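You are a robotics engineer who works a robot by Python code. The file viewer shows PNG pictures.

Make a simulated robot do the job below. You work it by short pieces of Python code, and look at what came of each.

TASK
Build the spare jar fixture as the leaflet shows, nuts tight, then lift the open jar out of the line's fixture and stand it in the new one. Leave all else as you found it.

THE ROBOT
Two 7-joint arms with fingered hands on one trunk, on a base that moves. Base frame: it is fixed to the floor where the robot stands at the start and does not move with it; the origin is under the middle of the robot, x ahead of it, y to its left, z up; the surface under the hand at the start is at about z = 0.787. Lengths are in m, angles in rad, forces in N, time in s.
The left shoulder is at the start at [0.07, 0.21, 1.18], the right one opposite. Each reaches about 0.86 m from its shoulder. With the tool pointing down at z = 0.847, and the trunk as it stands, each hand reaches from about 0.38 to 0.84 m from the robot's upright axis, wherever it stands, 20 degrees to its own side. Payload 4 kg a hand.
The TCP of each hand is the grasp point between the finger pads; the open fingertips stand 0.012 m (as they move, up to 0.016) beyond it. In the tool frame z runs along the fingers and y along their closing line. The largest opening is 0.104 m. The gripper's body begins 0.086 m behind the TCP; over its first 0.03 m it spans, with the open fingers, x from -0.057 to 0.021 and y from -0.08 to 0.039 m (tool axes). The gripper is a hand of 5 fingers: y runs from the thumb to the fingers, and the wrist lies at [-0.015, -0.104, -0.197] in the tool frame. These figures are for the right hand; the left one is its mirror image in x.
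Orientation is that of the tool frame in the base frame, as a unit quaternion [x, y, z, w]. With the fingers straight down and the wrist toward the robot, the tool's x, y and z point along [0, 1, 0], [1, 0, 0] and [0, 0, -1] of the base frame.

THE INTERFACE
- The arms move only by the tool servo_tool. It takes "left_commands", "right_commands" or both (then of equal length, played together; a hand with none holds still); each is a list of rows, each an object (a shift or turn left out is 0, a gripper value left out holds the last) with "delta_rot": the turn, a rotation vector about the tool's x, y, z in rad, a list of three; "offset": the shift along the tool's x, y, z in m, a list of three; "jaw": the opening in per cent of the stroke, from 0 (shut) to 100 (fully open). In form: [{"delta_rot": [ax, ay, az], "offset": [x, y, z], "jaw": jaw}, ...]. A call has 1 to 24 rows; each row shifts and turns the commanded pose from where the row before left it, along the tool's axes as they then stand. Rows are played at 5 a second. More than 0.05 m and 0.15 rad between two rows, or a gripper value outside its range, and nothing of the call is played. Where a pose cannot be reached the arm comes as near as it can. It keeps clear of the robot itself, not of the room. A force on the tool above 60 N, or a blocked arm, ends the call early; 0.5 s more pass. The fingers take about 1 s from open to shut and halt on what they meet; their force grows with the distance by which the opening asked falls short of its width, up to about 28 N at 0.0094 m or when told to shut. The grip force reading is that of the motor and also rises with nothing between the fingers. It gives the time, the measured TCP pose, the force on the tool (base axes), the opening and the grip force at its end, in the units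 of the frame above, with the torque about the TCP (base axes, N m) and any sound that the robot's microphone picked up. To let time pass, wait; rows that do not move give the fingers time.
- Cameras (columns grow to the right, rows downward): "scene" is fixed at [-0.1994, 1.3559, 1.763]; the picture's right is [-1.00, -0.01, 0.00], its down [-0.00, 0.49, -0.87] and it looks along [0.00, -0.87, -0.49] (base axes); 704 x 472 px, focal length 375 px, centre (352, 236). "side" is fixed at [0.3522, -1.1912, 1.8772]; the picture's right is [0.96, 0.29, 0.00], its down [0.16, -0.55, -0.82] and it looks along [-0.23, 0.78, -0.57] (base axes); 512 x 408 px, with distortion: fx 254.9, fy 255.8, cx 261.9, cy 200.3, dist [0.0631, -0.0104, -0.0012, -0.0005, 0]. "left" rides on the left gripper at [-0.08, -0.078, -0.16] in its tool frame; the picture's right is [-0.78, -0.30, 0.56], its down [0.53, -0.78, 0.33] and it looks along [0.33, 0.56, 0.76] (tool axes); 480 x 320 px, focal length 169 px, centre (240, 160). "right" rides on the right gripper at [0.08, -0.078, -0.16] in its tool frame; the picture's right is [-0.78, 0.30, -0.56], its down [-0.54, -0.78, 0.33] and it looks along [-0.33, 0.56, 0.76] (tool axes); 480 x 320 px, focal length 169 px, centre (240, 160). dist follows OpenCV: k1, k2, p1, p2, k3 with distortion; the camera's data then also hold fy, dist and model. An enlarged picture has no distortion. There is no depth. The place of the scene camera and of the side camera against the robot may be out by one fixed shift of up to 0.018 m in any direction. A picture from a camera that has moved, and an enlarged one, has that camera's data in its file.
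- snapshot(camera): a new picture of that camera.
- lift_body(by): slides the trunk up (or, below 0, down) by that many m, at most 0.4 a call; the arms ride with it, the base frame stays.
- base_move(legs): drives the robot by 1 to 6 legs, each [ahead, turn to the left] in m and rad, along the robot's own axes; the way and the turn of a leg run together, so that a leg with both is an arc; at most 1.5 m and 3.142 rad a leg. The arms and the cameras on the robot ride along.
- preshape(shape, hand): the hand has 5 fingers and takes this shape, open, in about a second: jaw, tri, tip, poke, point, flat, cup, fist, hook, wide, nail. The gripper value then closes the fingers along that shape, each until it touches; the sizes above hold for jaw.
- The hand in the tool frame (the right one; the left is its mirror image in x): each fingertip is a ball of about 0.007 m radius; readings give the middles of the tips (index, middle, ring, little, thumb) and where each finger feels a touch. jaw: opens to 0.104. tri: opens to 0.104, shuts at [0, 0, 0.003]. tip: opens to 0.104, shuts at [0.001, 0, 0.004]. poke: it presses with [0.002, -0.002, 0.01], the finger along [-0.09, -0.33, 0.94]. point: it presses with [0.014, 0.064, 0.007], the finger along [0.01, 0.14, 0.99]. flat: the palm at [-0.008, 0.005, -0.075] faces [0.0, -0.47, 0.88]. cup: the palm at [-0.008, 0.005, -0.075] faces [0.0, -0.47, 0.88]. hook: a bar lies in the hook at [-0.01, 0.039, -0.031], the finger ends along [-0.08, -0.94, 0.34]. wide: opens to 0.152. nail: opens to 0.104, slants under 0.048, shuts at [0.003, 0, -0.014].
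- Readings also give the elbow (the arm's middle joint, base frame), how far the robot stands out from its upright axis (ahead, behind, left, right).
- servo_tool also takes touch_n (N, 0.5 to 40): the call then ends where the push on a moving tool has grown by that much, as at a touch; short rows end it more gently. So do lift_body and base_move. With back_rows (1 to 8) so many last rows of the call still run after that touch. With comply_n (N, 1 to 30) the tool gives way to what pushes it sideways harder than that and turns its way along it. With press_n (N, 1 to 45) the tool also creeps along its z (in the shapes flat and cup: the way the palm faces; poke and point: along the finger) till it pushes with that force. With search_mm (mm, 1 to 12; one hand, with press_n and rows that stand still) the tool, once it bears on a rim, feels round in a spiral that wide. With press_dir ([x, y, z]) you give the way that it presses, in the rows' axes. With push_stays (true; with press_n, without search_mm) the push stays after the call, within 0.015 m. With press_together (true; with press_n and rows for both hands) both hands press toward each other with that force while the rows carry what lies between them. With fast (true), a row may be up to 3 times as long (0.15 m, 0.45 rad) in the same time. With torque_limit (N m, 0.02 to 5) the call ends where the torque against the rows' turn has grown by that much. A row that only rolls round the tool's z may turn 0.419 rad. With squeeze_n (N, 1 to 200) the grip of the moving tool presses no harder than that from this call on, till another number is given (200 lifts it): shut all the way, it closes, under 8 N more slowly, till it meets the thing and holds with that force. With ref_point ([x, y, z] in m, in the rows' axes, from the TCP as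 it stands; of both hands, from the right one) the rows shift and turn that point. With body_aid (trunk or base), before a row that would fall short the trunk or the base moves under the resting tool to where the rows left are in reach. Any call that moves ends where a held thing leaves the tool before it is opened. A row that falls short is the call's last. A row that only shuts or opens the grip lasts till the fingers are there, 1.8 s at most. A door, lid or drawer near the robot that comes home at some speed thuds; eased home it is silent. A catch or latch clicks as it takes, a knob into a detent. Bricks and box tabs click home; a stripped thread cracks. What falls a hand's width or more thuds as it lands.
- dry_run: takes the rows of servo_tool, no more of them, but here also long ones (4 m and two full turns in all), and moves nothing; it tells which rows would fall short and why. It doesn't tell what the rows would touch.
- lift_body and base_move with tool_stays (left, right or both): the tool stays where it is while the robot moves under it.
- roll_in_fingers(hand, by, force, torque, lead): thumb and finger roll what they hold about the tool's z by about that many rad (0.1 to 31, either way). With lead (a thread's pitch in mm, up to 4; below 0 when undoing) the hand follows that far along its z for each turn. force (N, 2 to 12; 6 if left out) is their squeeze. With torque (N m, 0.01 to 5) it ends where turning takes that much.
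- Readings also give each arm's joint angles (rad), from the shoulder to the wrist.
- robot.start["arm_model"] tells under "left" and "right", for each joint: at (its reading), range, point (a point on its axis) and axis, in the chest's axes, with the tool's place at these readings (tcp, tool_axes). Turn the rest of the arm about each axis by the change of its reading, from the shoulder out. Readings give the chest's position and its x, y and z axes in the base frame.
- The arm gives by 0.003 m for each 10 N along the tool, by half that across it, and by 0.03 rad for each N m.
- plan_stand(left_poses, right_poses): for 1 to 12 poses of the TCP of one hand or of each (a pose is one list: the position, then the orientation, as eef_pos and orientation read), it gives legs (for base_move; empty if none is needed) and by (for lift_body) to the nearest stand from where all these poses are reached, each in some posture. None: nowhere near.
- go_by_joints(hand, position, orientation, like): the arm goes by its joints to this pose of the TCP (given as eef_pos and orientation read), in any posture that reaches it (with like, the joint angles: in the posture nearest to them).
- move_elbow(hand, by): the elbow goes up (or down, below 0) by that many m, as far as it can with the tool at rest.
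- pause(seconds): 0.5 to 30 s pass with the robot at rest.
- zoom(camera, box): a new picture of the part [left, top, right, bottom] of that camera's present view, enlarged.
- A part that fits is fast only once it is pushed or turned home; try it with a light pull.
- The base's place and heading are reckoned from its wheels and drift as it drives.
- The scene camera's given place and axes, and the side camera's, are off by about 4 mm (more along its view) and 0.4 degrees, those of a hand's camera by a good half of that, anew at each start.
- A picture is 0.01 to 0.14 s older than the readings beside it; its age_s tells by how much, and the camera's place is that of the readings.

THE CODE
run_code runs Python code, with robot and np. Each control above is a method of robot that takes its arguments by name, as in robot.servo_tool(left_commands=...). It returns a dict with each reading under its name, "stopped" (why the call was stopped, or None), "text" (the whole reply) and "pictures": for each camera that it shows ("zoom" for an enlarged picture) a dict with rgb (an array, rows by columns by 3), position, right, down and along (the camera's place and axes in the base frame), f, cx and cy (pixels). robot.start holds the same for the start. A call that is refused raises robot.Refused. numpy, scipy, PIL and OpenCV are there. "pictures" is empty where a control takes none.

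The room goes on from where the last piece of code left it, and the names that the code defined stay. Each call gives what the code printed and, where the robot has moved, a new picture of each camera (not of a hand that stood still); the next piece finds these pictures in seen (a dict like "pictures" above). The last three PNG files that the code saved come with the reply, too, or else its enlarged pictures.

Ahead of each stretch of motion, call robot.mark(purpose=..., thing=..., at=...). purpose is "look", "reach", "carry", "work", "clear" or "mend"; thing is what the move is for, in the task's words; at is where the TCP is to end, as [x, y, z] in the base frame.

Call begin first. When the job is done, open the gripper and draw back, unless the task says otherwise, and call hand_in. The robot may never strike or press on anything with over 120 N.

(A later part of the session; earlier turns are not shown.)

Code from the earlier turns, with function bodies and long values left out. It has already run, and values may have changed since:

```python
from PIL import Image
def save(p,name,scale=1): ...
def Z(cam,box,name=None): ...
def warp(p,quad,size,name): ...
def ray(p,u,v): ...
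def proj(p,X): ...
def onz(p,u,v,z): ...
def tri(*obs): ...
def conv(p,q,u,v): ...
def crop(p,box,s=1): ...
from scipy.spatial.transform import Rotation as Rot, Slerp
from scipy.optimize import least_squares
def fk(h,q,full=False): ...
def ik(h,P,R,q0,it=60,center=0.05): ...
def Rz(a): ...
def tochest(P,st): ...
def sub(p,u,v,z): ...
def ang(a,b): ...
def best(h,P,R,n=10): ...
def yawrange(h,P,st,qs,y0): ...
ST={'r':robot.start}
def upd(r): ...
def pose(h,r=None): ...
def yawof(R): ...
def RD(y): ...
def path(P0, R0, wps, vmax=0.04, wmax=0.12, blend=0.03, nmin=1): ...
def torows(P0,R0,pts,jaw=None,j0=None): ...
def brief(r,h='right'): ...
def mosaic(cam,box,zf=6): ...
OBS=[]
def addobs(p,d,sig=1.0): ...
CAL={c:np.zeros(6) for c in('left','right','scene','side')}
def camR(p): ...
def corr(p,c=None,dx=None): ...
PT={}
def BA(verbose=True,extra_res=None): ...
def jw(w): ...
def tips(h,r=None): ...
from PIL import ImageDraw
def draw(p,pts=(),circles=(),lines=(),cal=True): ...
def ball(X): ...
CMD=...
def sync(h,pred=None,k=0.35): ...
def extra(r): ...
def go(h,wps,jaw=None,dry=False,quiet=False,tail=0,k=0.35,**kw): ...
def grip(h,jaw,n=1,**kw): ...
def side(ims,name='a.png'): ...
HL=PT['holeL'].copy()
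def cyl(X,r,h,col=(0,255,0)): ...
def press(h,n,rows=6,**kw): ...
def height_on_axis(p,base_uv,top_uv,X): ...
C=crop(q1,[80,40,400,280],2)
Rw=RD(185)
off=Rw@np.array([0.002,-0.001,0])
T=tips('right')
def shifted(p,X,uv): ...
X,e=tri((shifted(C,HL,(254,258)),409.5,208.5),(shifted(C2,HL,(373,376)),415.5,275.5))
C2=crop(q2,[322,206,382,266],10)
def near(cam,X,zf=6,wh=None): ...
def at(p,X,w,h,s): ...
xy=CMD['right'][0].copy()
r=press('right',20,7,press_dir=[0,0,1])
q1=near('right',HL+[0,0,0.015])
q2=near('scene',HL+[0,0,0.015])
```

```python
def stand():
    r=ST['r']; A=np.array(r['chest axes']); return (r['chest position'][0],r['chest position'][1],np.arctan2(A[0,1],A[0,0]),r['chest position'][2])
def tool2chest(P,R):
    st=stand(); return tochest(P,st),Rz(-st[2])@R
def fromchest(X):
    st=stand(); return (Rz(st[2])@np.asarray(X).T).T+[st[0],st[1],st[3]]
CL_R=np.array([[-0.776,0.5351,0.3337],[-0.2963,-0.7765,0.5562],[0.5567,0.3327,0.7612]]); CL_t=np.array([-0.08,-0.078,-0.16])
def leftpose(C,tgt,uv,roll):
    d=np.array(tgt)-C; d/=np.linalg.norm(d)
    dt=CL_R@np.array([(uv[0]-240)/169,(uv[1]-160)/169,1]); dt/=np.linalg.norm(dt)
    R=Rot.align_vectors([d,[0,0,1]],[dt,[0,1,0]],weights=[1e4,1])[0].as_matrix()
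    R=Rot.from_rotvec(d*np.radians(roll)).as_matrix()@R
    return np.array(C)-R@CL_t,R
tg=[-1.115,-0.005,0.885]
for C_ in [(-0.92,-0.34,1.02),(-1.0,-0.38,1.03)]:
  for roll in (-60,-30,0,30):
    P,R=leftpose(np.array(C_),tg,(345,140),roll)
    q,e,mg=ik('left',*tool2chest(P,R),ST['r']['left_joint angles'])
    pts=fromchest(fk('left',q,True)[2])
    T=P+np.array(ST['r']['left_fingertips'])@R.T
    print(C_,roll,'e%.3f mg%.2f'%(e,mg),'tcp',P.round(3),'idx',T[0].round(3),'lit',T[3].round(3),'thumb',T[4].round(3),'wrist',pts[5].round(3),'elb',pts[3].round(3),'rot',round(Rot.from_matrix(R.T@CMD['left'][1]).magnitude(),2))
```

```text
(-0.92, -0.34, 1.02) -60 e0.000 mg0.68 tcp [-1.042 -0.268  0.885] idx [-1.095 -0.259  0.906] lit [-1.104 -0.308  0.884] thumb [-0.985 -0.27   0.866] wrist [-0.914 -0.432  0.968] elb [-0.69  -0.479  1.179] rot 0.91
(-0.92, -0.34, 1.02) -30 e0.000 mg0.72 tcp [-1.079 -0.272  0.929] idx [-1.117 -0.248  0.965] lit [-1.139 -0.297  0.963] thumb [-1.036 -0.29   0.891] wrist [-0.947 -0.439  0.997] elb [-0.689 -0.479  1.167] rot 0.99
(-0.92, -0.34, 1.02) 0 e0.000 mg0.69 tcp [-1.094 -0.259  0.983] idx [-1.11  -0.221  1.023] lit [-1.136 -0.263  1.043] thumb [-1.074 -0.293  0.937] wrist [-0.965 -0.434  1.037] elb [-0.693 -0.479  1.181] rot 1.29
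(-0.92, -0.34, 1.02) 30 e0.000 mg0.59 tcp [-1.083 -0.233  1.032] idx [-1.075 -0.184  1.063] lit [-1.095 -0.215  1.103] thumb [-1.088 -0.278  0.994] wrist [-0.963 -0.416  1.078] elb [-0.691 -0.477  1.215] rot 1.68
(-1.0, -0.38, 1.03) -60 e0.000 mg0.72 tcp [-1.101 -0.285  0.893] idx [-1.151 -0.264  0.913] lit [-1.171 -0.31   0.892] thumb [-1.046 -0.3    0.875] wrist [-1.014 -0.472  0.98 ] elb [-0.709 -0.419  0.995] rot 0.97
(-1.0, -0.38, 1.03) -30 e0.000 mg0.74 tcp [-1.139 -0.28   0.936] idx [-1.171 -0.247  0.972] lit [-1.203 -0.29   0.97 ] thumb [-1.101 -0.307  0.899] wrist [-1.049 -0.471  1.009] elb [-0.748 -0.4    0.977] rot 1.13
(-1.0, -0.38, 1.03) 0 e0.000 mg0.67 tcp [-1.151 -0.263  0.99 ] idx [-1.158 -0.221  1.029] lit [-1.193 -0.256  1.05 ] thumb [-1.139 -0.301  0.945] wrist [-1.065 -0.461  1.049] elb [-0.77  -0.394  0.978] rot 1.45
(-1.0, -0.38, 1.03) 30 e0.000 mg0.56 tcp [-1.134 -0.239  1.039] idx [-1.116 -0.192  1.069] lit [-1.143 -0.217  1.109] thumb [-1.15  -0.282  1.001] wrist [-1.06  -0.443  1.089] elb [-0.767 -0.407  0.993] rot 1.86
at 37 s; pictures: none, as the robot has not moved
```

```python
def go2(wr,wl,delay_l=0,delay_r=0,jr=None,jl=None,**kw):
    pr=[CMD['right']]*delay_r+path(*CMD['right'],wr); pl=[CMD['left']]*delay_l+path(*CMD['left'],wl)
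    n=max(len(pr),len(pl)); pr+=[pr[-1]]*(n-len(pr)); pl+=[pl[-1]]*(n-len(pl))
    rr=torows(*CMD['right'],pr,jr); rl=torows(*CMD['left'],pl,jl)
    for i in range(0,n,24):
        r=upd(robot.servo_tool(right_commands=rr[i:i+24],left_commands=rl[i:i+24],**kw))
        if r['stopped']: break
    for h,p in(('right',pr),('left',pl)):
        sync(h,p[-1],0.6); brief(r,h); print('   err',np.round((pose(h)[0]-p[-1][0])*1000,1))
    print(extra(r)); return r
LP=leftpose(np.array((-0.92,-0.34,1.03)),tg,(345,140),-15); print(LP[0])
D2=PT['dowel2'].copy()
CMD['right']=(np.array([xy[0],xy[1],0.894-0.0075]),RD(185))
robot.mark(purpose='reach',thing='second dowel',at=[D2[0],D2[1],0.93])
r=go2([([xy[0],xy[1],0.965],None),([D2[0],D2[1]-0.06,0.965],None),([D2[0],D2[1],0.925],None)],[([-1.08,-0.25,1.07],Slerp([0,1],Rot.from_matrix([CMD['left'][1],LP[1]]))(0.5).as_matrix()),LP],delay_l=3)
r=upd(robot.preshape(shape='tri',hand='right')); print(r['right_fingertips'])
LD=mosaic('left',[250,60,480,230],6); save(crop(LD,[0,0,1380,1020],1),'a.png')
```

```text
[-1.0886 -0.2692  0.9619]
t=40.1 right P=[-1.0782  0.2802  0.9215] yaw=184.94 tilt=0.32 F=[0.9, 0.6, 1.2] M=[-0.04, 0.0, 0.03] w=0.0 g=0.2 stop=None
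   err [ 1.2 -1.2 -3.5]
t=40.1 left P=[-1.0875 -0.2653  0.9844] yaw=144.30 tilt=40.26 F=[-0.3, -0.7, -0.2] M=[0.02, -0.01, 0.02] w=0.1041 g=0.1 stop=None
   err [ 1.1  3.9 22.5]
['left hand out of reach, approached as far as the arm can: row 13 (row 13: joint 3, 5 at its end (1 is at the shoulder); short by 0.016 m and 0.087 rad)']
[[0.0055, 0.0576, 0.0031], [-0.0096, 0.0524, 0.0043], [-0.0244, -0.0068, -0.055], [-0.0362, -0.0093, -0.0606], [0.0006, -0.0568, 0.002]]
at 49 s; pictures: scene, right, left, side, a.png
```

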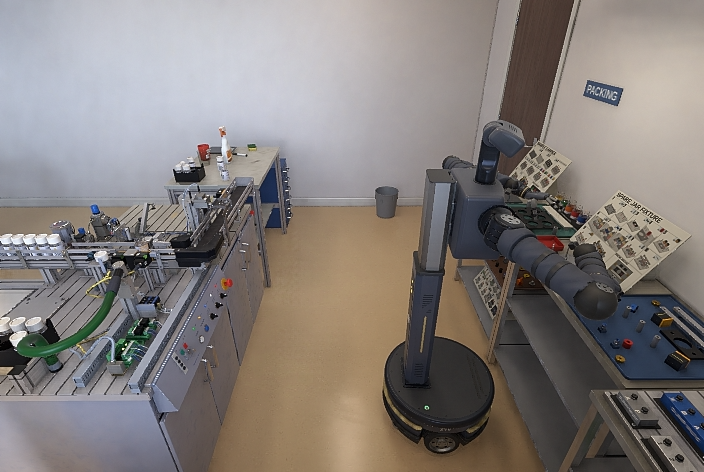

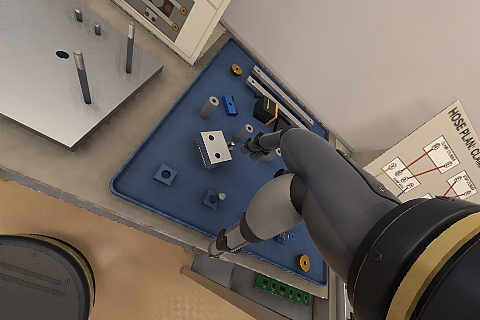

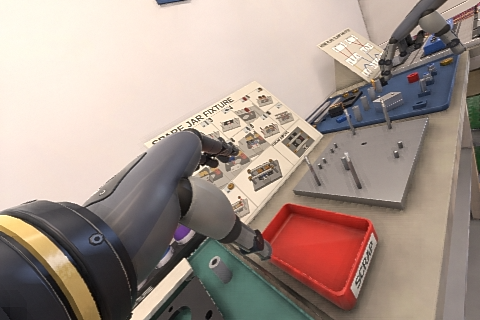

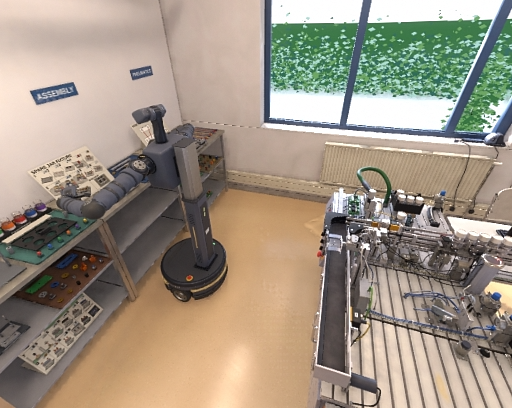

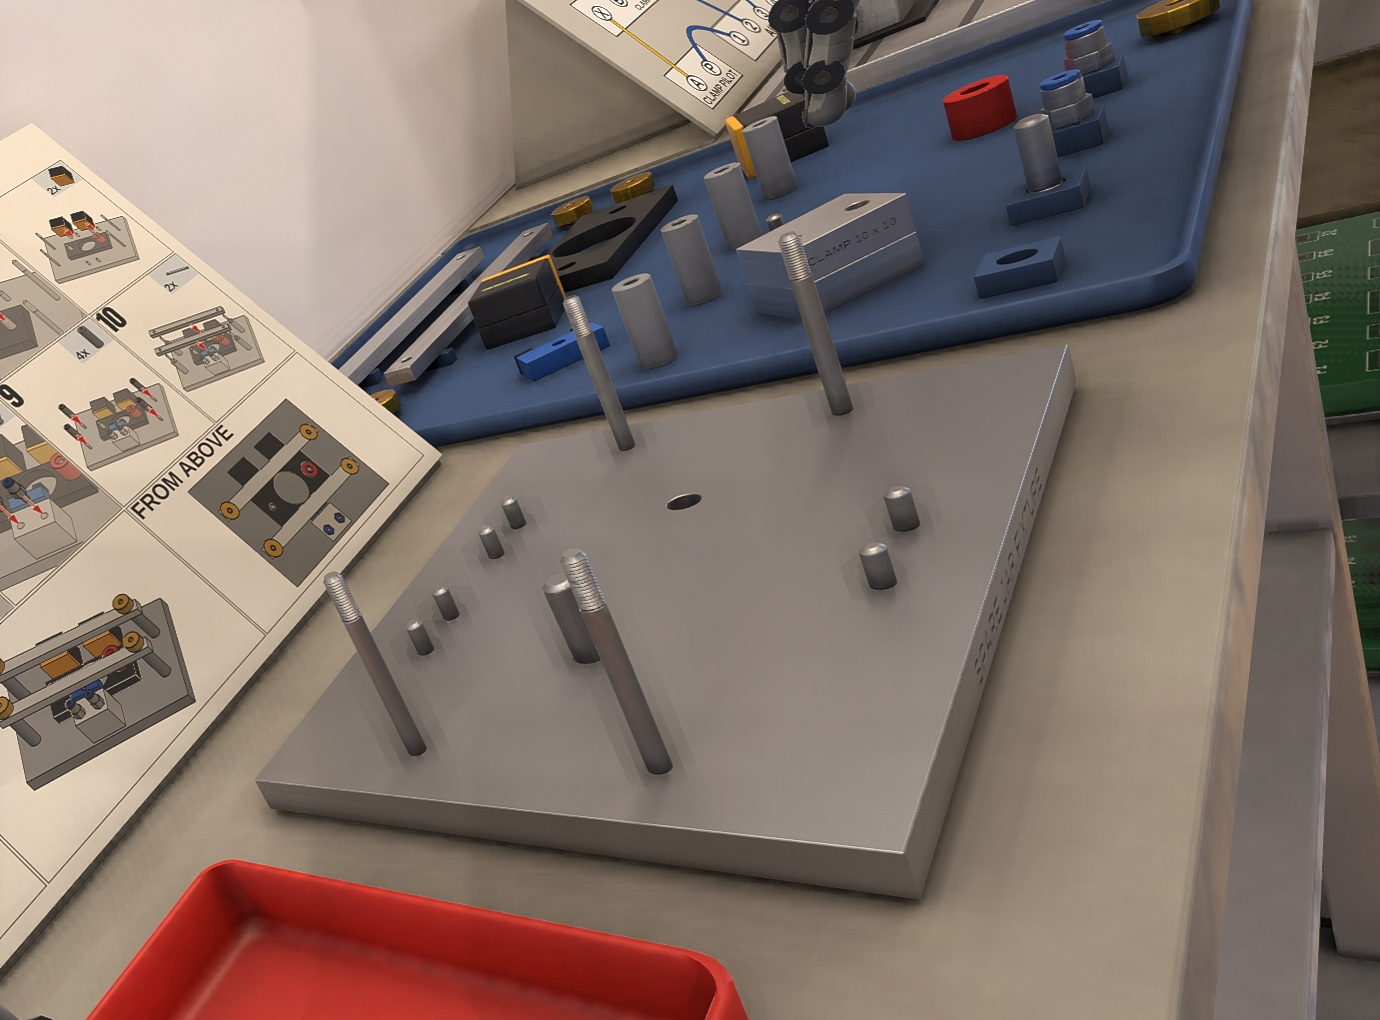

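```python
brief(ST['r'],'left'); print(ST['r']['left_joint angles'],ST['r']['right_joint angles'],ST['r']['chest position']); print(extra(ST['r']))
print(LD['position'],seen['left']['position'])
addobs(LD,{'holeR':(683.5,501.5),'sBL':(332,575),'sFL':(572,553),'sBR':(571,298),'sFR':(788,235),'ph1':(416,624),'ph2':(441,591),'ph3':(487,530),'ph4':(510,501),'pc1':(874,547),'pc2':(899,491),
'cBL':(256,780),'cFL':(906,852),'cFR':(1067,345),'cBR':(521,444),'sp1':(632,280),'sp2':(680,221),'sp3':(724,170),'sp4':(761,124),'dowel2':(1031,118),'fit1':(1062,77),'fit2':(1083,28),'bush':(976,89),'cylh2':(858,206),'lfBR':(441,458)},1.3)
RC=mosaic('right',[0,0,320,280]); save(crop(RC,[900,300,1920,1680],0.8),'a.png')
import inspect
BA_src_note='view prior'
```

```text
t=41.0 left P=[-1.0879 -0.2655  0.9844] yaw=144.30 tilt=40.26 F=[-0.4, -0.5, -0.5] M=[-0.02, -0.06, -0.05] w=0.1041 g=0.1 stop=None
[2.243, 1.733, -2.529, 1.948, 2.88, -0.496, -1.506] [1.4, 1.175, -1.634, 2.384, -2.403, 1.258, -1.831] [-0.629, 0.0801, 1.1807]
[]
[-0.9192 -0.3183  1.0684] [-0.9192 -0.3183  1.0684]
at 65 s; pictures: a.png
```

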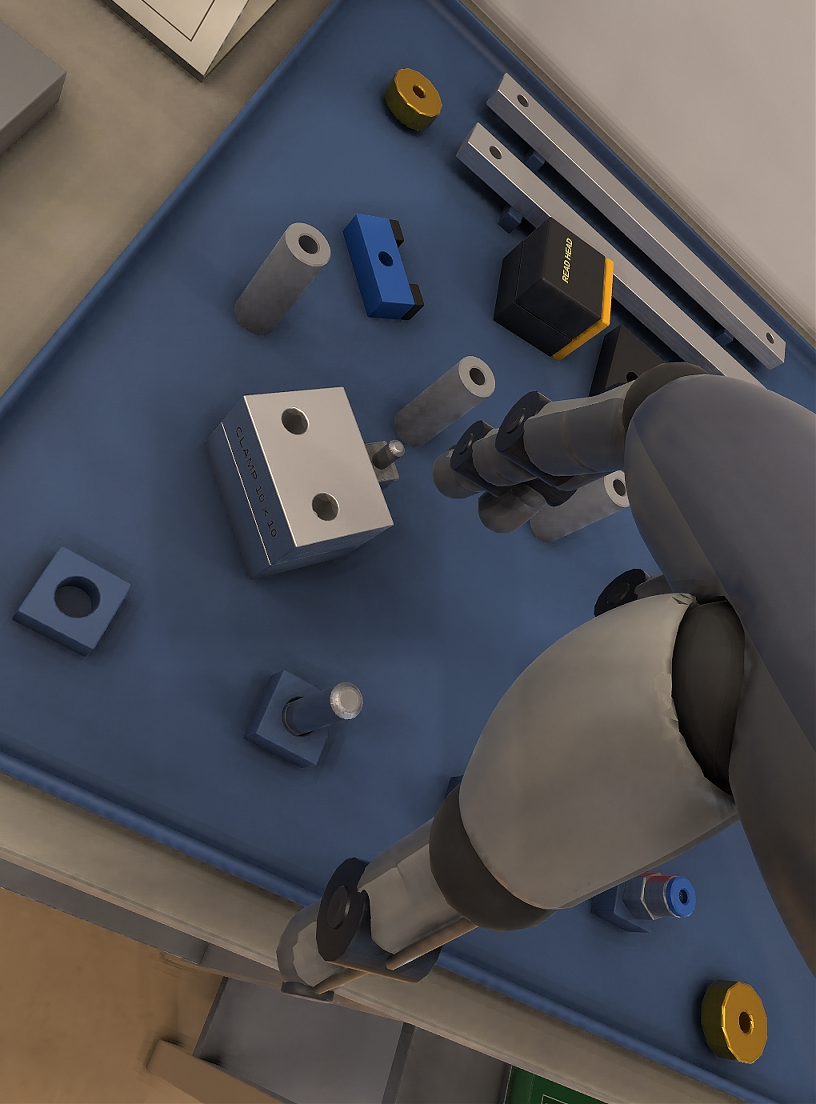

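```python
RC1=crop(RC,[900,300,1920,1680],0.8)
addobs(RC1,{'dowel2':(347,700),'sp1':(308,244),'sp2':(477,376),'sp3':(619,488),'jaw':(385,258),'nutB':(419,91),'rail1a':(495,152),'rail2a':(523,101),'rail2b':(770,338),'cylh1':(294,421),'cylh2':(325,506),'cylpin':(397,446),'fit2':(684,896),'nutF':(746,1021),'cBR':(66,72),'lfBR':(204,74)},1.0)
def BA(verbose=True,extra_res=None):
    from collections import Counter
    cnt=Counter(o[0] for o in OBS); names=[k for k in cnt if cnt[k]>1]
    ob=[o for o in OBS if cnt[o[0]]>1]
    pics=[]
    for o in ob:
        if not any(o[1] is p for p in pics): pics.append(o[1])
    keys=sorted(set(keyof(p) for p in pics if p['cam'] in('left','right')))
    cams=['left','right','scene','side']
    for k in names:
        if k not in PT: PT[k]=tri(*[(corr(o[1]),o[2],o[3]) for o in ob if o[0]==k])[0]
    x0=np.r_[np.concatenate([CAL[c] for c in cams]),np.concatenate([DX.get(k,np.zeros(6)) for k in keys]),np.concatenate([PT[k] for k in names])]
    o1=24+6*len(keys)
    grp=[(p,np.array([names.index(o[0]) for o in ob if o[1] is p]),np.array([[o[2]+.5,o[3]+.5] for o in ob if o[1] is p]),np.array([o[4] for o in ob if o[1] is p])) for p in pics]
    def res(x,detail=False):
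        X=x[o1:].reshape(-1,3); out=[]
        for p,idx,uv,sg in grp:
            ci=cams.index(p['cam']); dx=None
            if ci<2: j=keys.index(keyof(p)); dx=x[24+6*j:30+6*j]
            e=(proj(corr(p,x[6*ci:6*ci+6],dx),X[idx])-uv)/sg[:,None]
            if detail: print(p['cam'],np.round(p['position'],3),'rms',np.sqrt((e**2).mean()).round(2),[(names[i],np.round(ee,1)) for i,ee in zip(idx,e) if np.abs(ee).max()>3], '' if dx is None else np.round(dx*1000,1))
            out.append(e.ravel())
        pr=np.r_[[0.0018]*3,[0.0035]*3]
        out+= [x[0:6]/pr,x[6:12]/pr,x[12:24]/1.0,(x[24:o1].reshape(-1,6)/np.r_[[0.0006]*3,[0.002]*3]).ravel()]
        P=dict(zip(names,X))
        lev=[['holeL','holeR','cBL','cBR','cFL','cFR'],['sBL','sBR','sFL','sFR'],['sp1','sp2','sp3','sp4'],['ph1','ph2','ph3','ph4','pc1','pc2'],['nutB','nutF','nut3','nut4'],['rail1a','rail1b','rail2a','rail2b'],['dowel1','dowel2'],['nest1','nest2'],['cylh1','cylh2']]
        for g in lev:
            z=np.array([P[k][2] for k in g if k in P])
            if len(z)>1: out.append((z-z.mean())/0.0004)
        return np.concatenate(out)
    s=least_squares(res,x0,loss='soft_l1',f_scale=2.0,x_scale=0.001,max_nfev=40)
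    x=s.x
    for i,c in enumerate(cams): CAL[c]=x[6*i:6*i+6]
    for j,k in enumerate(keys): DX[k]=x[24+6*j:30+6*j]
    for k,X in zip(names,x[o1:].reshape(-1,3)): PT[k]=X
    sd=np.sqrt(np.diag(np.linalg.inv(s.jac.T@s.jac)))
    if verbose:
        res(x,True)
        for i,c in enumerate(cams[:2]): print(c,np.round(CAL[c]*1000,2),'sd',np.round(sd[6*i:6*i+6]*1000,2))
    return s
DX={}
keyof=lambda p:(p['cam'],tuple(np.round(p['position'],4)))
def corr(p,c=None,dx=None):
    if c is None:
        c=CAL[p['cam']]; dx=DX.get(keyof(p)) if dx is None else dx
    R=camR(p); t=np.array(p['position'],float)+R@c[:3]; R=R@Rot.from_rotvec(c[3:]).as_matrix()
    if dx is not None: t=t+dx[:3]; R=Rot.from_rotvec(dx[3:]).as_matrix()@R
    q=dict(p); q['position']=t; q['right'],q['down'],q['along']=R.T; return q
s=BA()
print('; '.join(f'{k} {PT[k]}' for k in PT))
```

```text
right [-1.026  0.157  1.31 ] rms 0.44 [] [ 0.2 -0.2 -0.   0.  -0.2 -0.6]
left [-0.996 -0.082  1.292] rms 0.47 [] [ 0.1 -0.2 -0.   0.3 -0.9  0.6]
scene [-0.199  1.356  1.763] rms 0.49 [] 
side [ 0.352 -1.191  1.877] rms 0.4 [] 
right [-0.988  0.135  1.084] rms 0.62 [] [ 0.3  0.5  0.2 -0.7  0.2 -0.6]
left [-0.919 -0.318  1.068] rms 0.54 [] [-0.1  0.   0.1  1.1  0.6 -1.1]
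right [-0.994  0.206  1.081] rms 0.4 [] [-0.5 -0.  -0.3  0.9 -0.4  1.6]
left [-2.07  0.47  1.2   1.65  3.26 -2.21] sd [1.56 1.01 1.24 2.08 2.2  1.88]
right [ 0.78  1.53  0.88 -0.86 -0.54 -1.44] sd [1.14 1.54 1.17 1.99 1.94 2.01]
holeL [-1.1121 -0.0523  0.8579]; holeR [-1.1212  0.0394  0.8581]; sBL [-1.1415 -0.1075  0.9281]; sBR [-1.161   0.0878  0.9281]; sFR [-1.0914  0.0949  0.9279]; ph1 [-1.1699 -0.0548  0.8705]; ph2 [-1.1723 -0.0331  0.8704]; ph3 [-1.1764  0.0087  0.8706]; ph4 [-1.1786  0.0308  0.8705]; pc1 [-1.0492 -0.0149  0.8704]; pc2 [-1.0523  0.0149  0.8705]; cBL [-1.192  -0.1342  0.8578]; cBR [-1.2156  0.1046  0.8578]; cFR [-1.0413  0.1216  0.8576]; dowel1 [-1.0726  0.2105  0.886 ]; dowel2 [-1.0795  0.2814  0.886 ]; sp1 [-1.1972  0.1982  0.89  ]; sp2 [-1.2041  0.2693  0.89  ]; sp3 [-1.2111  0.3404  0.8899]; jaw [-1.2545  0.2223  0.8582]; nutB [-1.3523  0.1901  0.8602]; rail1a [-1.354   0.2332  0.8651]; rail2a [-1.4053  0.2298  0.865 ]; nest1 [-1.3114  0.3517  0.8584]; nest2 [-1.32    0.4435  0.8583]; cylh1 [-1.1458  0.2279  0.8801]; cylh2 [-1.1283  0.2498  0.8801]; cylpin [-1.1614  0.2587  0.8832]; nutF [-1.0771  0.4858  0.8602]; sFL [-1.072  -0.1007  0.9281]; cFL [-1.0174 -0.1169  0.8579]; fit1 [-1.0867  0.3522  0.879 ]; fit2 [-1.094   0.4239  0.8789]; bush [-1.1323  0.4185  0.8681]; sp4 [-1.2184  0.412   0.8899]; lfBR [-1.2749  0.1262  0.8468]
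at 65 s; pictures: none, as the robot has not moved
```

```python
D2=PT['dowel2'].copy(); HL=PT['holeL'].copy(); HR=PT['holeR'].copy()
Rw=RD(185); off=Rw@np.array([-0.0015,0.0012,0])
G=np.array([D2[0]-off[0],D2[1]-off[1],0.881])
robot.mark(purpose='reach',thing='second dowel',at=G.tolist())
Lnow=pose('left'); CMD['left']=LP
pr=[(CMD['right'][0]+(np.array([G[0],G[1],0.92])-CMD['right'][0])*t,Rw) for t in (0.5,1)]+path(np.array([G[0],G[1],0.92]),Rw,[(G,Rw)],vmax=0.012)
pl=[Lnow]*len(pr)
r=upd(robot.servo_tool(right_commands=torows(*CMD['right'],pr,jw(0.026)),left_commands=torows(*LP,pl)))
sync('right',pr[-1]); sync('left'); brief(r); brief(r,'left'); print(extra(r),r['right_fingertips'],r['left_joint angles'])
q1=near('right',D2); T=tips('right')
draw(at(q1,D2,300,240,2),[D2],[ball(T[0]),ball(T[1]),ball(T[4])]).save('a.png')
```

```text
t=67.1 right P=[-1.0783  0.2787  0.8795] yaw=184.94 tilt=0.32 F=[-0.1, 1.2, -0.2] M=[0.03, 0.01, 0.01] w=0.0257 g=0.0 stop=None
t=67.1 left P=[-1.0894 -0.2602  1.0079] yaw=148.80 tilt=35.62 F=[-0.3, -0.5, 0.2] M=[-0.02, 0.0, 0.0] w=0.1041 g=0.1 stop=None
[] [[0.0095, 0.0191, 0.0024], [-0.0091, 0.0193, 0.0029], [-0.0253, -0.0066, -0.0566], [-0.0355, -0.0081, -0.0622], [0.0005, -0.0185, 0.0024]] [2.016, 1.726, -2.215, 2.042, 2.525, -0.4, -1.052]
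at 67 s; pictures: scene, right, left, side, a.png
```

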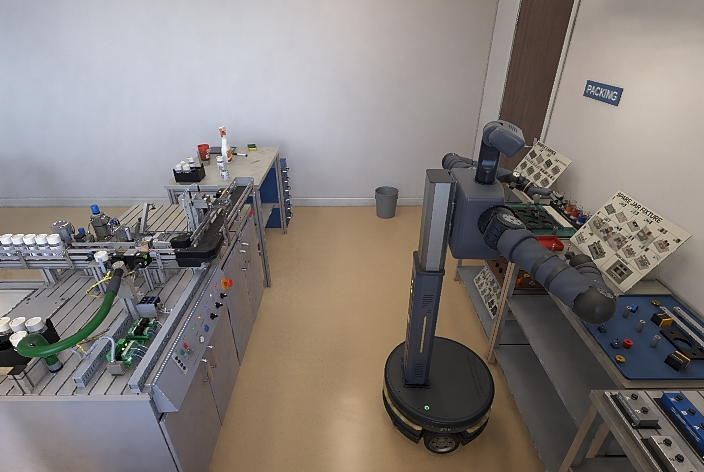

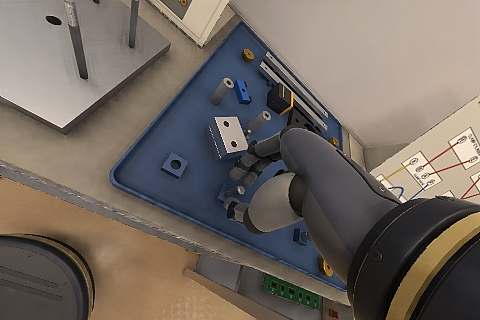

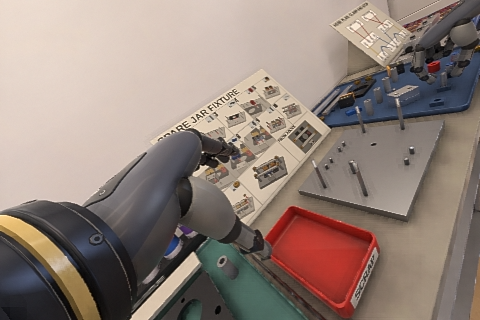

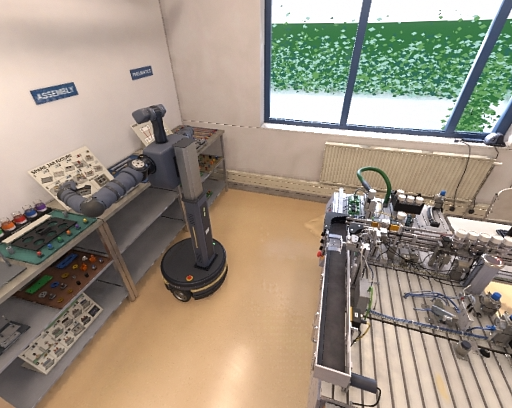

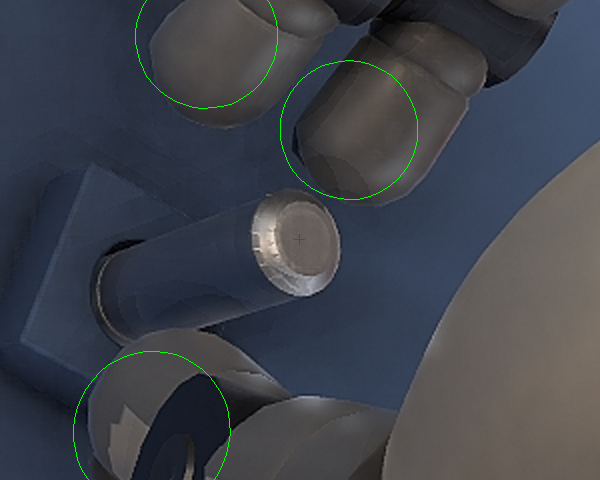

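```python
P=CMD['right'][0]; print(P)
G=np.array([D2[0]+0.002,D2[1]-0.0002,0.8805])
go('right',[(G,Rw)],quiet=True)
r=grip('right',0,squeeze_n=14); print(r['right_fingertips'])
q1=near('right',D2)
robot.mark(purpose='carry',thing='second dowel',at=[G[0],G[1],0.905])
r=go('right',[([G[0],G[1],0.905],None)],vmax=0.012)
q2=near('right',D2+[0,0,0.0245]); q3=near('left',D2+[0,0,0.01]); q4=near('scene',D2+[0,0,0.01])
side([at(q1,D2,240,200,1.5),at(q2,D2+[0,0,0.0245],240,200,1.5),at(q3,D2+[0,0,0.01],120,100,3),at(q4,D2+[0,0,0.01],120,100,3)])
```

```text
[-1.0782  0.2795  0.8805]
t=69.4 right P=[-1.0782  0.2807  0.8804] yaw=184.94 tilt=0.32 F=[-1.3, -1.0, -0.1] M=[0.01, 0.02, 0.01] w=0.0024 g=9.6 stop=None
    [0.0095, 0.0043, 0.0029] [0.0014, -0.0072, 0.002] ['left_mean force: [0.12, 0.03, 0.1]', 'right_mean force: [-0.01, -0.02, 0.06]', 'right_touch: [[0.0028, 0.0029, 0.0031], [-0.0059, 0.0058, 0.0043], -, -, [0.0, -0.0007, 0.0026]]']
[[0.0095, 0.0043, 0.0029], [-0.0104, 0.0088, 0.0042], [-0.0257, -0.0069, -0.0598], [-0.036, -0.0075, -0.0654], [0.0014, -0.0072, 0.002]]
t=70.7 right P=[-1.0779  0.2808  0.9064] yaw=184.94 tilt=0.32 F=[-0.4, 0.2, -0.2] M=[0.0, 0.01, 0.02] w=0.0021 g=9.5 stop=None
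   err mm [-0.4 -0.4  1.4] rot [ 0.21  0.01 -0.04] ['right_touch: [[0.0037, 0.0039, 0.003], [-0.0048, 0.0056, 0.0044], -, -, [0.0003, -0.0008, 0.0021]]']
at 71 s; pictures: scene, right, side, a.png
```

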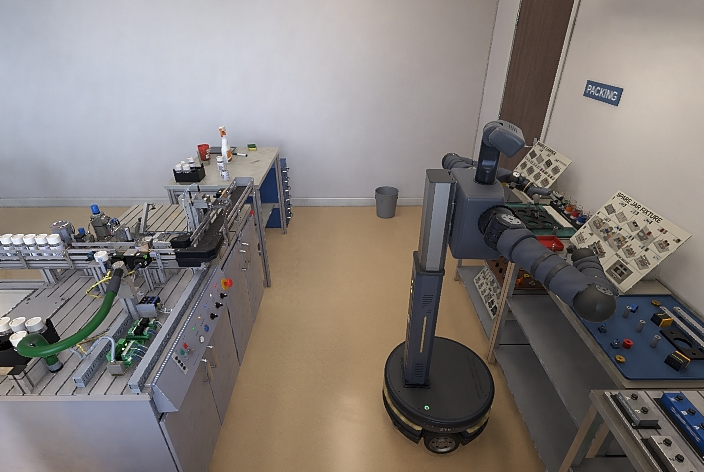

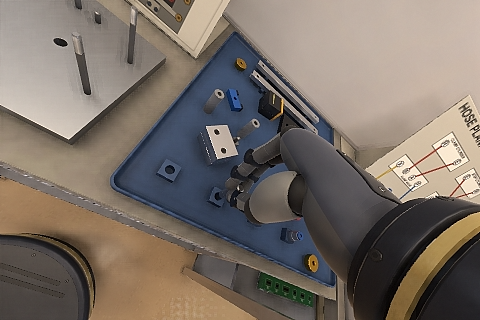

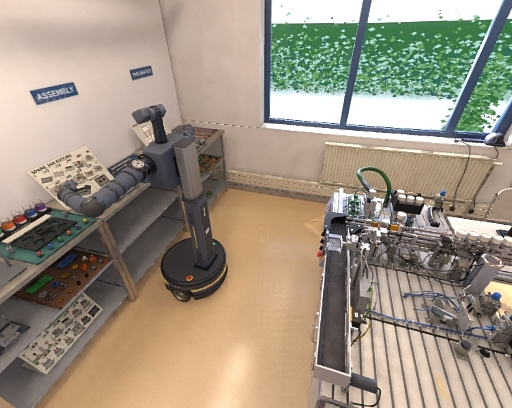

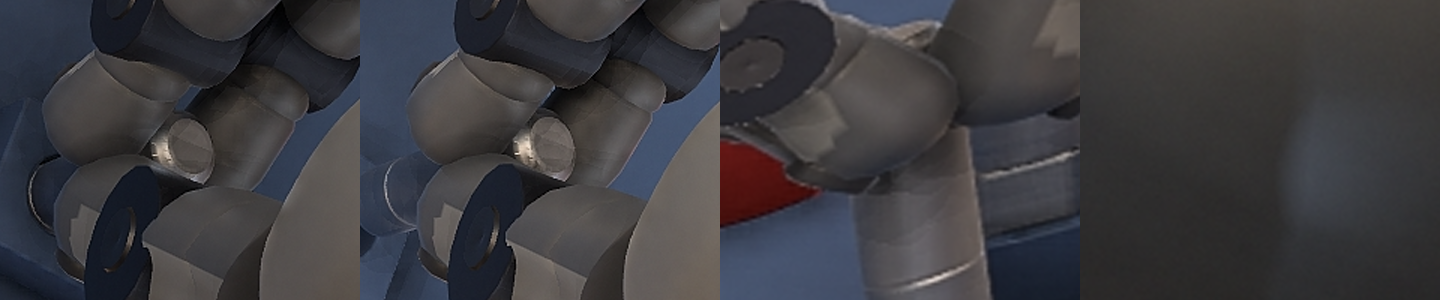

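```python
P,R=CMD['right']
q3=near('left',P+[0,0,0.05],6,(110,110)); q5=near('side',P+[0,0,0.05],6)
studs=[PT[k] for k in('sFR','sBR')]
Gp=np.array([HR[0]+0.0035,HR[1],0.880])
L=[[s-Gp+P,s-Gp+P-[0,0,0.07]] for s in studs]
qr=mosaic('right',[200,110,320,240],3)
side([draw(q3,tips('right'),[],L),draw(at(q5,P+[0,0,0.05],220,220,2.5),tips('right'),[],L)])
print([R.T@(s-Gp) for s in studs])
```

```text
[array([-0.0531, -0.0311, -0.0477]), array([-0.0521,  0.0389, -0.0479])]
at 71 s; pictures: a.png
```

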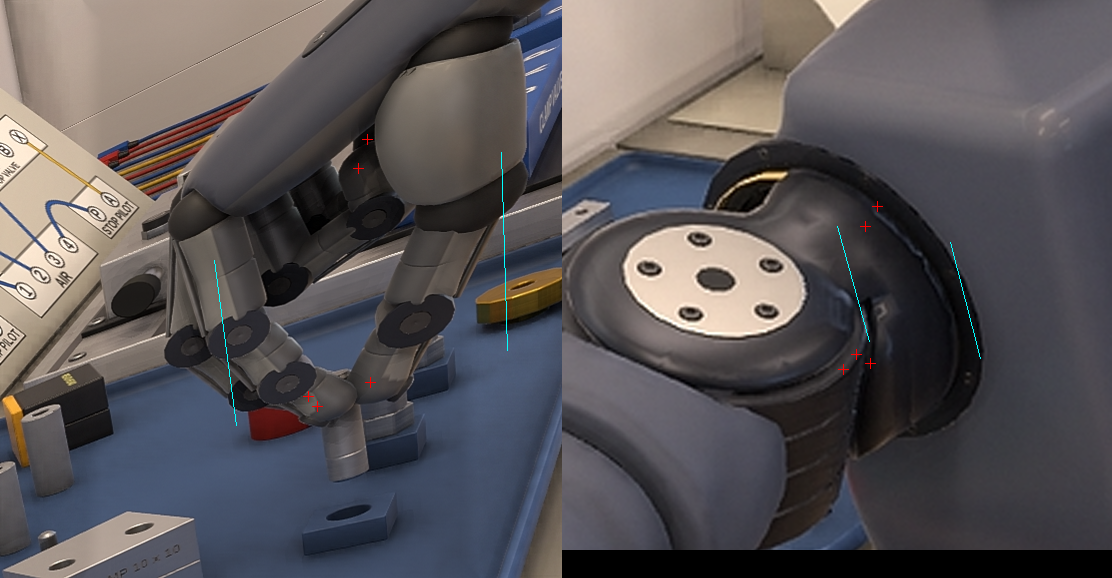

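```python
off=Rw@np.array([-0.0007,0.003,0]); Hh=np.array([HR[0]-off[0],HR[1]-off[1],0.897])
robot.mark(purpose='carry',thing='second dowel',at=Hh.tolist())
r=go('right',[([G[0],G[1]-0.01,0.975],None),([Hh[0],Hh[1]+0.005,0.975],None),(Hh,None)],blend=0.02)
q1=near('right',HR+[0,0,0.015]); q2=near('left',HR+[0,0,0.015])
ci=[(HR,0.0055,(255,0,0))]+cyl(HR+[0,0,0.0085],0.005,0.034)
side([draw(at(q1,HR+[0,0,0.015],220,180,2.5),[],ci),draw(at(q2,HR+[0,0,0.015],140,120,4),[],ci)])
```

```text
t=73.5 right P=[-1.1169  0.0393  0.8974] yaw=185.43 tilt=0.26 F=[0.9, 0.3, -0.6] M=[-0.03, 0.0, 0.0] w=0.0005 g=14.2 stop=None
   err mm [1.3 0.3 0.4] rot [-0.43 -0.1   0.46] ['right_touch: [[0.0045, 0.0043, 0.0029], [-0.0057, 0.0061, 0.0051], -, -, [-0.0003, -0.0001, 0.0024]]']
at 74 s; pictures: scene, right, side, a.png
```

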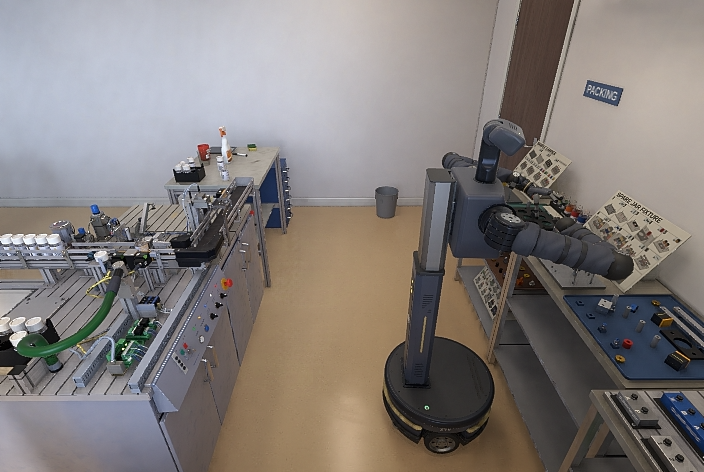

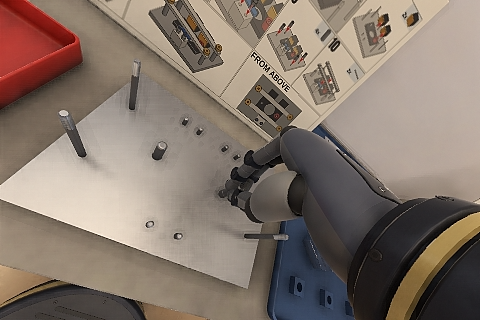

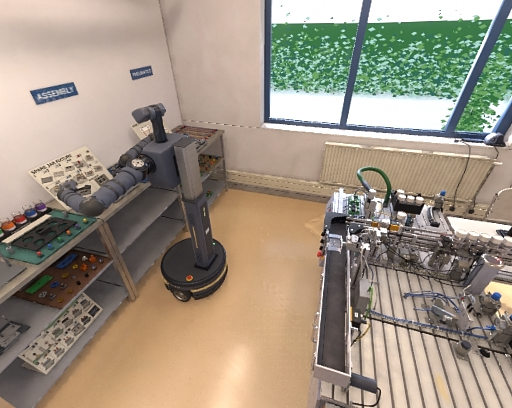

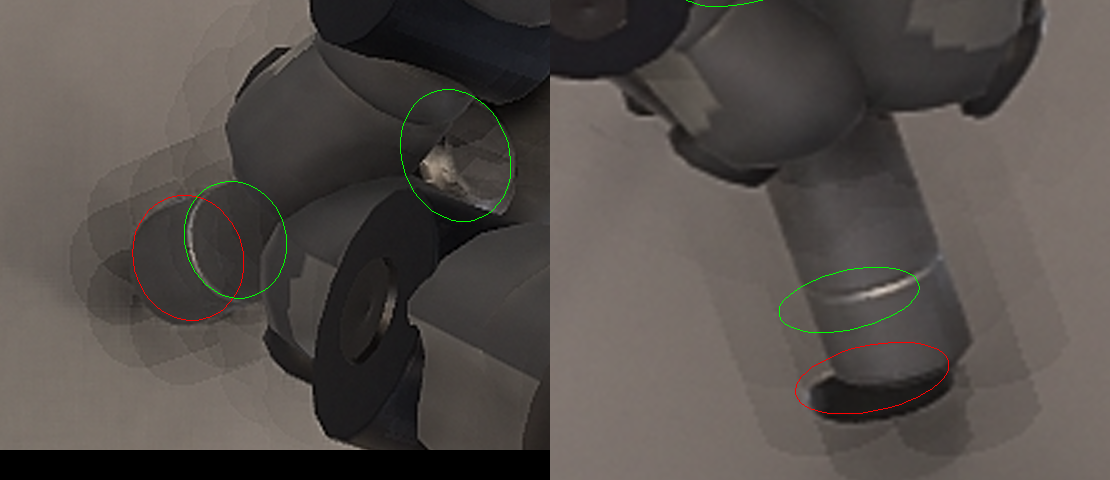

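```python
A1=at(q1,HR+[0,0,0.015],220,180,2.5); A2=at(q2,HR+[0,0,0.015],140,120,4)
RE=mosaic('right',[20,60,300,300]); LE=mosaic('left',[280,100,450,230])
def patches(p,names,w=60,s=2,extra={}):
    ims=[]
    for k in names:
        X=extra.get(k,PT.get(k)); c=at(p,X,w,w,s); im=Image.fromarray(c['rgb']); d=ImageDraw.Draw(im)
        u,v=proj(corr(c),X)-.5; d.ellipse([u-1,v-1,u+1,v+1],fill=(255,0,0)); d.text((2,2),k,fill=(255,255,0)); ims.append(im)
    return ims
def stack(rows,name='a.png'):
    rows=[[Image.fromarray(i['rgb']) if isinstance(i,dict) else i for i in r] for r in rows]
    o=Image.new('RGB',(max(sum(i.width for i in r) for r in rows),sum(max(i.height for i in r) for r in rows))); y=0
    for r in rows:
        x=0
        for i in r: o.paste(i,(x,y)); x+=i.width
        y+=max(i.height for i in r)
    o.save(name)
stack([patches(RE,['sFL','sBL','ph1','ph2','ph3','pc1','pc2','cFR'],50,3),patches(LE,['sFL','sBL','ph1','ph2','ph3','pc1','pc2','cFL'],50,3)])
s2=shifted(A2,HR,(332,388))
for nm,a,b in(('ring',(238,243),(327,268)),('bottom',(185,260),(350,343))):
    X,e=tri((corr(A1),*a),(s2,*b)); print(nm,(X-HR)*1000,e)
```

```text
ring [ 3.1672 -1.9107 14.3648] [0.00021260863327923898, 0.00021260863327875835]
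bottom [ 3.7504 -2.7112  6.9387] [0.00019196596378211108, 0.00019196596378203955]
at 74 s; pictures: a.png
```

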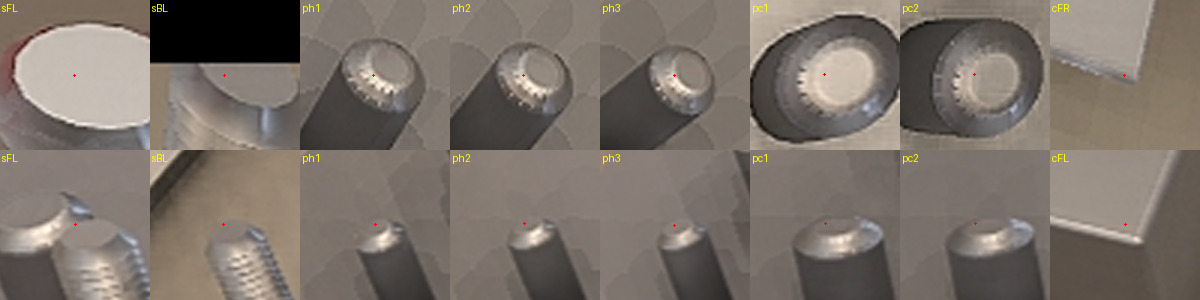

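```python
def fixcam(p,obs):
    # obs: list of (X, u, v) in p's pixels -> refine this view's pose
    c=CAL[p['cam']]; X=np.array([o[0] for o in obs]); uv=np.array([[o[1]+.5,o[2]+.5] for o in obs]); sg=1.2*p['f']/1014
    f=lambda dx: np.r_[((proj(corr(p,c,dx),X)-uv)/sg).ravel(),dx/np.r_[[0.0008]*3,[0.002]*3]]
    s=least_squares(f,np.zeros(6),x_scale=0.001,loss='soft_l1',f_scale=2); DX[keyof(p)]=s.x
    print('fix',p['cam'],np.round(s.x*1000,1),'rms',np.sqrt((s.fun[:-6]**2).mean()).round(2))
def frompatch(p,names,uvs,w=50,s=3):
    out=[]
    for i,(k,uv) in enumerate(zip(names,uvs)):
        if uv is None: continue
        c=at(p,PT[k],w,w,s); u,v=conv(c,p,uv[0]-i*w*s+.5,uv[1]%(w*s)+.5)-.5; out.append((PT[k],u,v))
    return out
nm=['sFL','sBL','ph1','ph2','ph3','pc1','pc2','cFR']
oR=frompatch(RE,nm,[(92,77),None,(392,66),(541,70),(692,70),(841,77),(995,78),(1139,81)])
nm2=['sFL','sBL','ph1','ph2','ph3','pc1','pc2','cFL']
oL=frompatch(LE,nm2,[(91,233),(233,229),(383,226),(533,226),(683,229),(840,226),(991,226),(1142,241)])
fixcam(RE,oR); fixcam(LE,oL)
Xs={}
for n_,a,b in(('ring',(238,243),(327,268)),('bottom',(185,260),(350,343))):
    X,e=tri((corr(A1),*a),(corr(A2),*b)); Xs[n_]=X; print(n_,(X-HR)*1000,e)
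print(proj(corr(A2),HR),proj(corr(A1),HR))
P,R=CMD['right']; ctr=P+R@np.array([-0.0007,0.005,0.003]); print('grip centre',(ctr-HR)*1000)
```

```text
fix right [-0.4 -0.8 -0.8  0.  -3.2  0.1] rms 0.63
fix left [-0.9  0.5  0.4 -0.4 -0.   0.8] rms 0.54
ring [ 3.7164 -3.1975 14.555 ] [3.516048703738837e-05, 3.5160487037361845e-05]
bottom [ 4.3049 -3.9889  7.1604] [6.22446021170631e-05, 6.224460211723262e-05]
[336.3721 382.2152] [203.2828 257.7964]
grip centre [-1.5477 -0.0749 36.0832]
at 74 s; pictures: none, as the robot has not moved
```

```python
def realign(h,Xb,axis,Xt,yaw=0.0):
    # hand pose that carries point Xb to Xt and turns 'axis' upright (plus a yaw in degrees)
    P,R=CMD[h]; a=np.array(axis,float); a/=np.linalg.norm(a); w=np.cross(a,[0,0,1]); n=np.linalg.norm(w)
    Q=Rz(np.radians(yaw))@(Rot.from_rotvec(w/n*np.arcsin(n)).as_matrix() if n>1e-9 else np.eye(3))
    return np.array(Xt)+Q@(P-Xb),Q@R
Pn,Rn=realign('right',Xs['bottom'],[-0.1,0.115,1],HR+[0,0,0.005])
r=go('right',[(Pn,Rn)],nmin=3,k=0.2)
q1=near('right',HR+[0,0,0.015]); q2=near('left',HR+[0,0,0.015])
ci=[(HR,0.0055,(255,0,0))]+cyl(HR+[0,0,0.005],0.005,0.0075)
side([draw(at(q1,HR+[0,0,0.015],220,180,2.5),[],ci),draw(at(q2,HR+[0,0,0.015],140,120,4),[],ci)])
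```

```text
t=74.6 right P=[-1.1207  0.0393  0.8966] yaw=185.28 tilt=8.76 F=[0.3, -0.7, -0.7] M=[-0.02, 0.03, -0.01] w=0.0014 g=13.6 stop=None
   err mm [-1.9 -0.1  1.5] rot [-0.03  0.16 -0.16] ['right_touch: [[0.0034, 0.0051, 0.0037], [-0.0055, 0.0069, 0.0047], -, -, [0.0004, 0.0003, 0.0026]]']
at 75 s; pictures: scene, right, side, a.png
```

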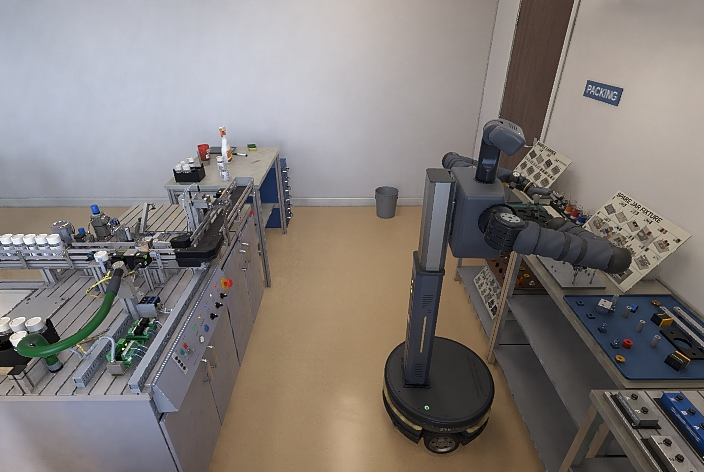

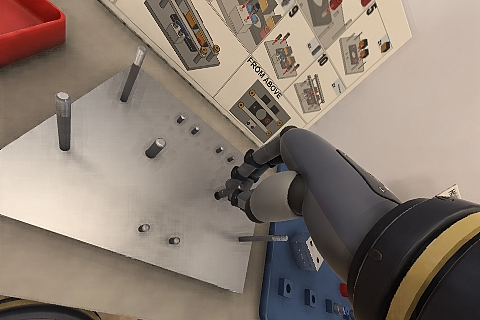

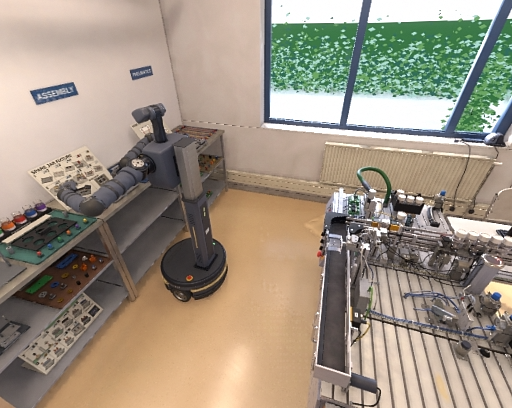

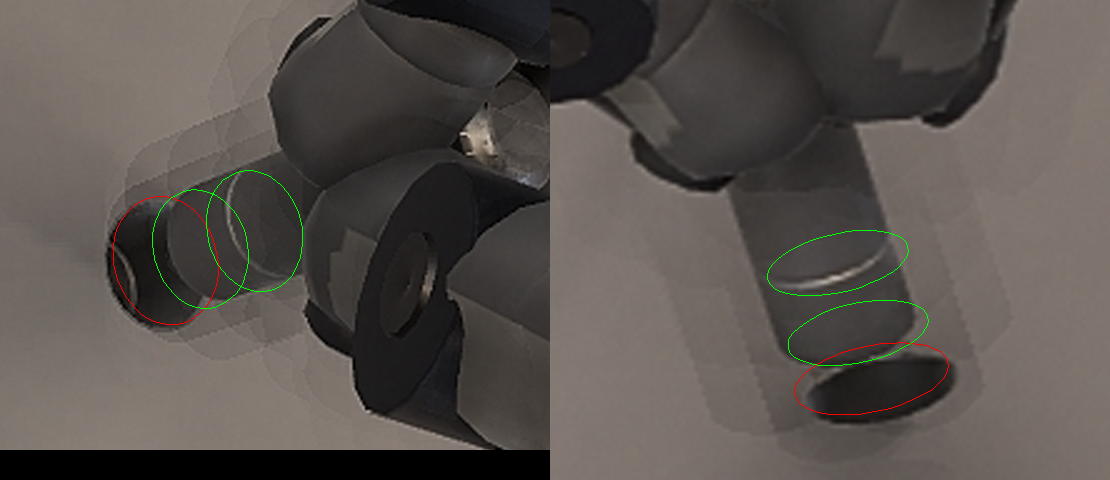

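```python
A1=at(q1,HR+[0,0,0.015],220,180,2.5); A2=at(q2,HR+[0,0,0.015],140,120,4)
s1=shifted(A1,HR,(160,265)); s2=shifted(A2,HR,(332,388))
for n_,a,b in(('ring',(277,220),(276,255)),('bottom',(218,243),(296,325))):
    X,e=tri((s1,*a),(s2,*b)); Xs[n_]=X; print(n_,(X-HR)*1000,e)
d=HR-Xs['bottom']; d[2]=0
P,R=CMD['right']
robot.mark(purpose='work',thing='second dowel',at=[HR[0],HR[1],0.883])
r=go('right',[(P+0.9*d+[0,0,-0.002],None)],nmin=2,k=0.2)
q1=near('right',HR+[0,0,0.015]); q2=near('left',HR+[0,0,0.015])
side([draw(at(q1,HR+[0,0,0.015],220,180,2.5),[],ci),draw(at(q2,HR+[0,0,0.015],140,120,4),[],ci)])
```

```text
ring [-2.1245  1.2051 13.6029] [5.974891153611903e-05, 5.974891153605926e-05]
bottom [-1.7668  0.9816  6.1328] [0.00020753914349825846, 0.0002075391434981707]
t=75.3 right P=[-1.1183  0.0378  0.8939] yaw=185.29 tilt=8.88 F=[0.3, -0.2, 0.1] M=[0.01, 0.0, -0.01] w=0.0007 g=13.9 stop=None
   err mm [-0.7 -0.7  0.5] rot [ 0.06  0.22 -0.12] ['right_touch: [[0.0047, 0.004, 0.0068], [-0.0049, 0.0077, 0.0052], -, -, [0.0, 0.0005, 0.003]]']
at 75 s; pictures: scene, side, a.png
```

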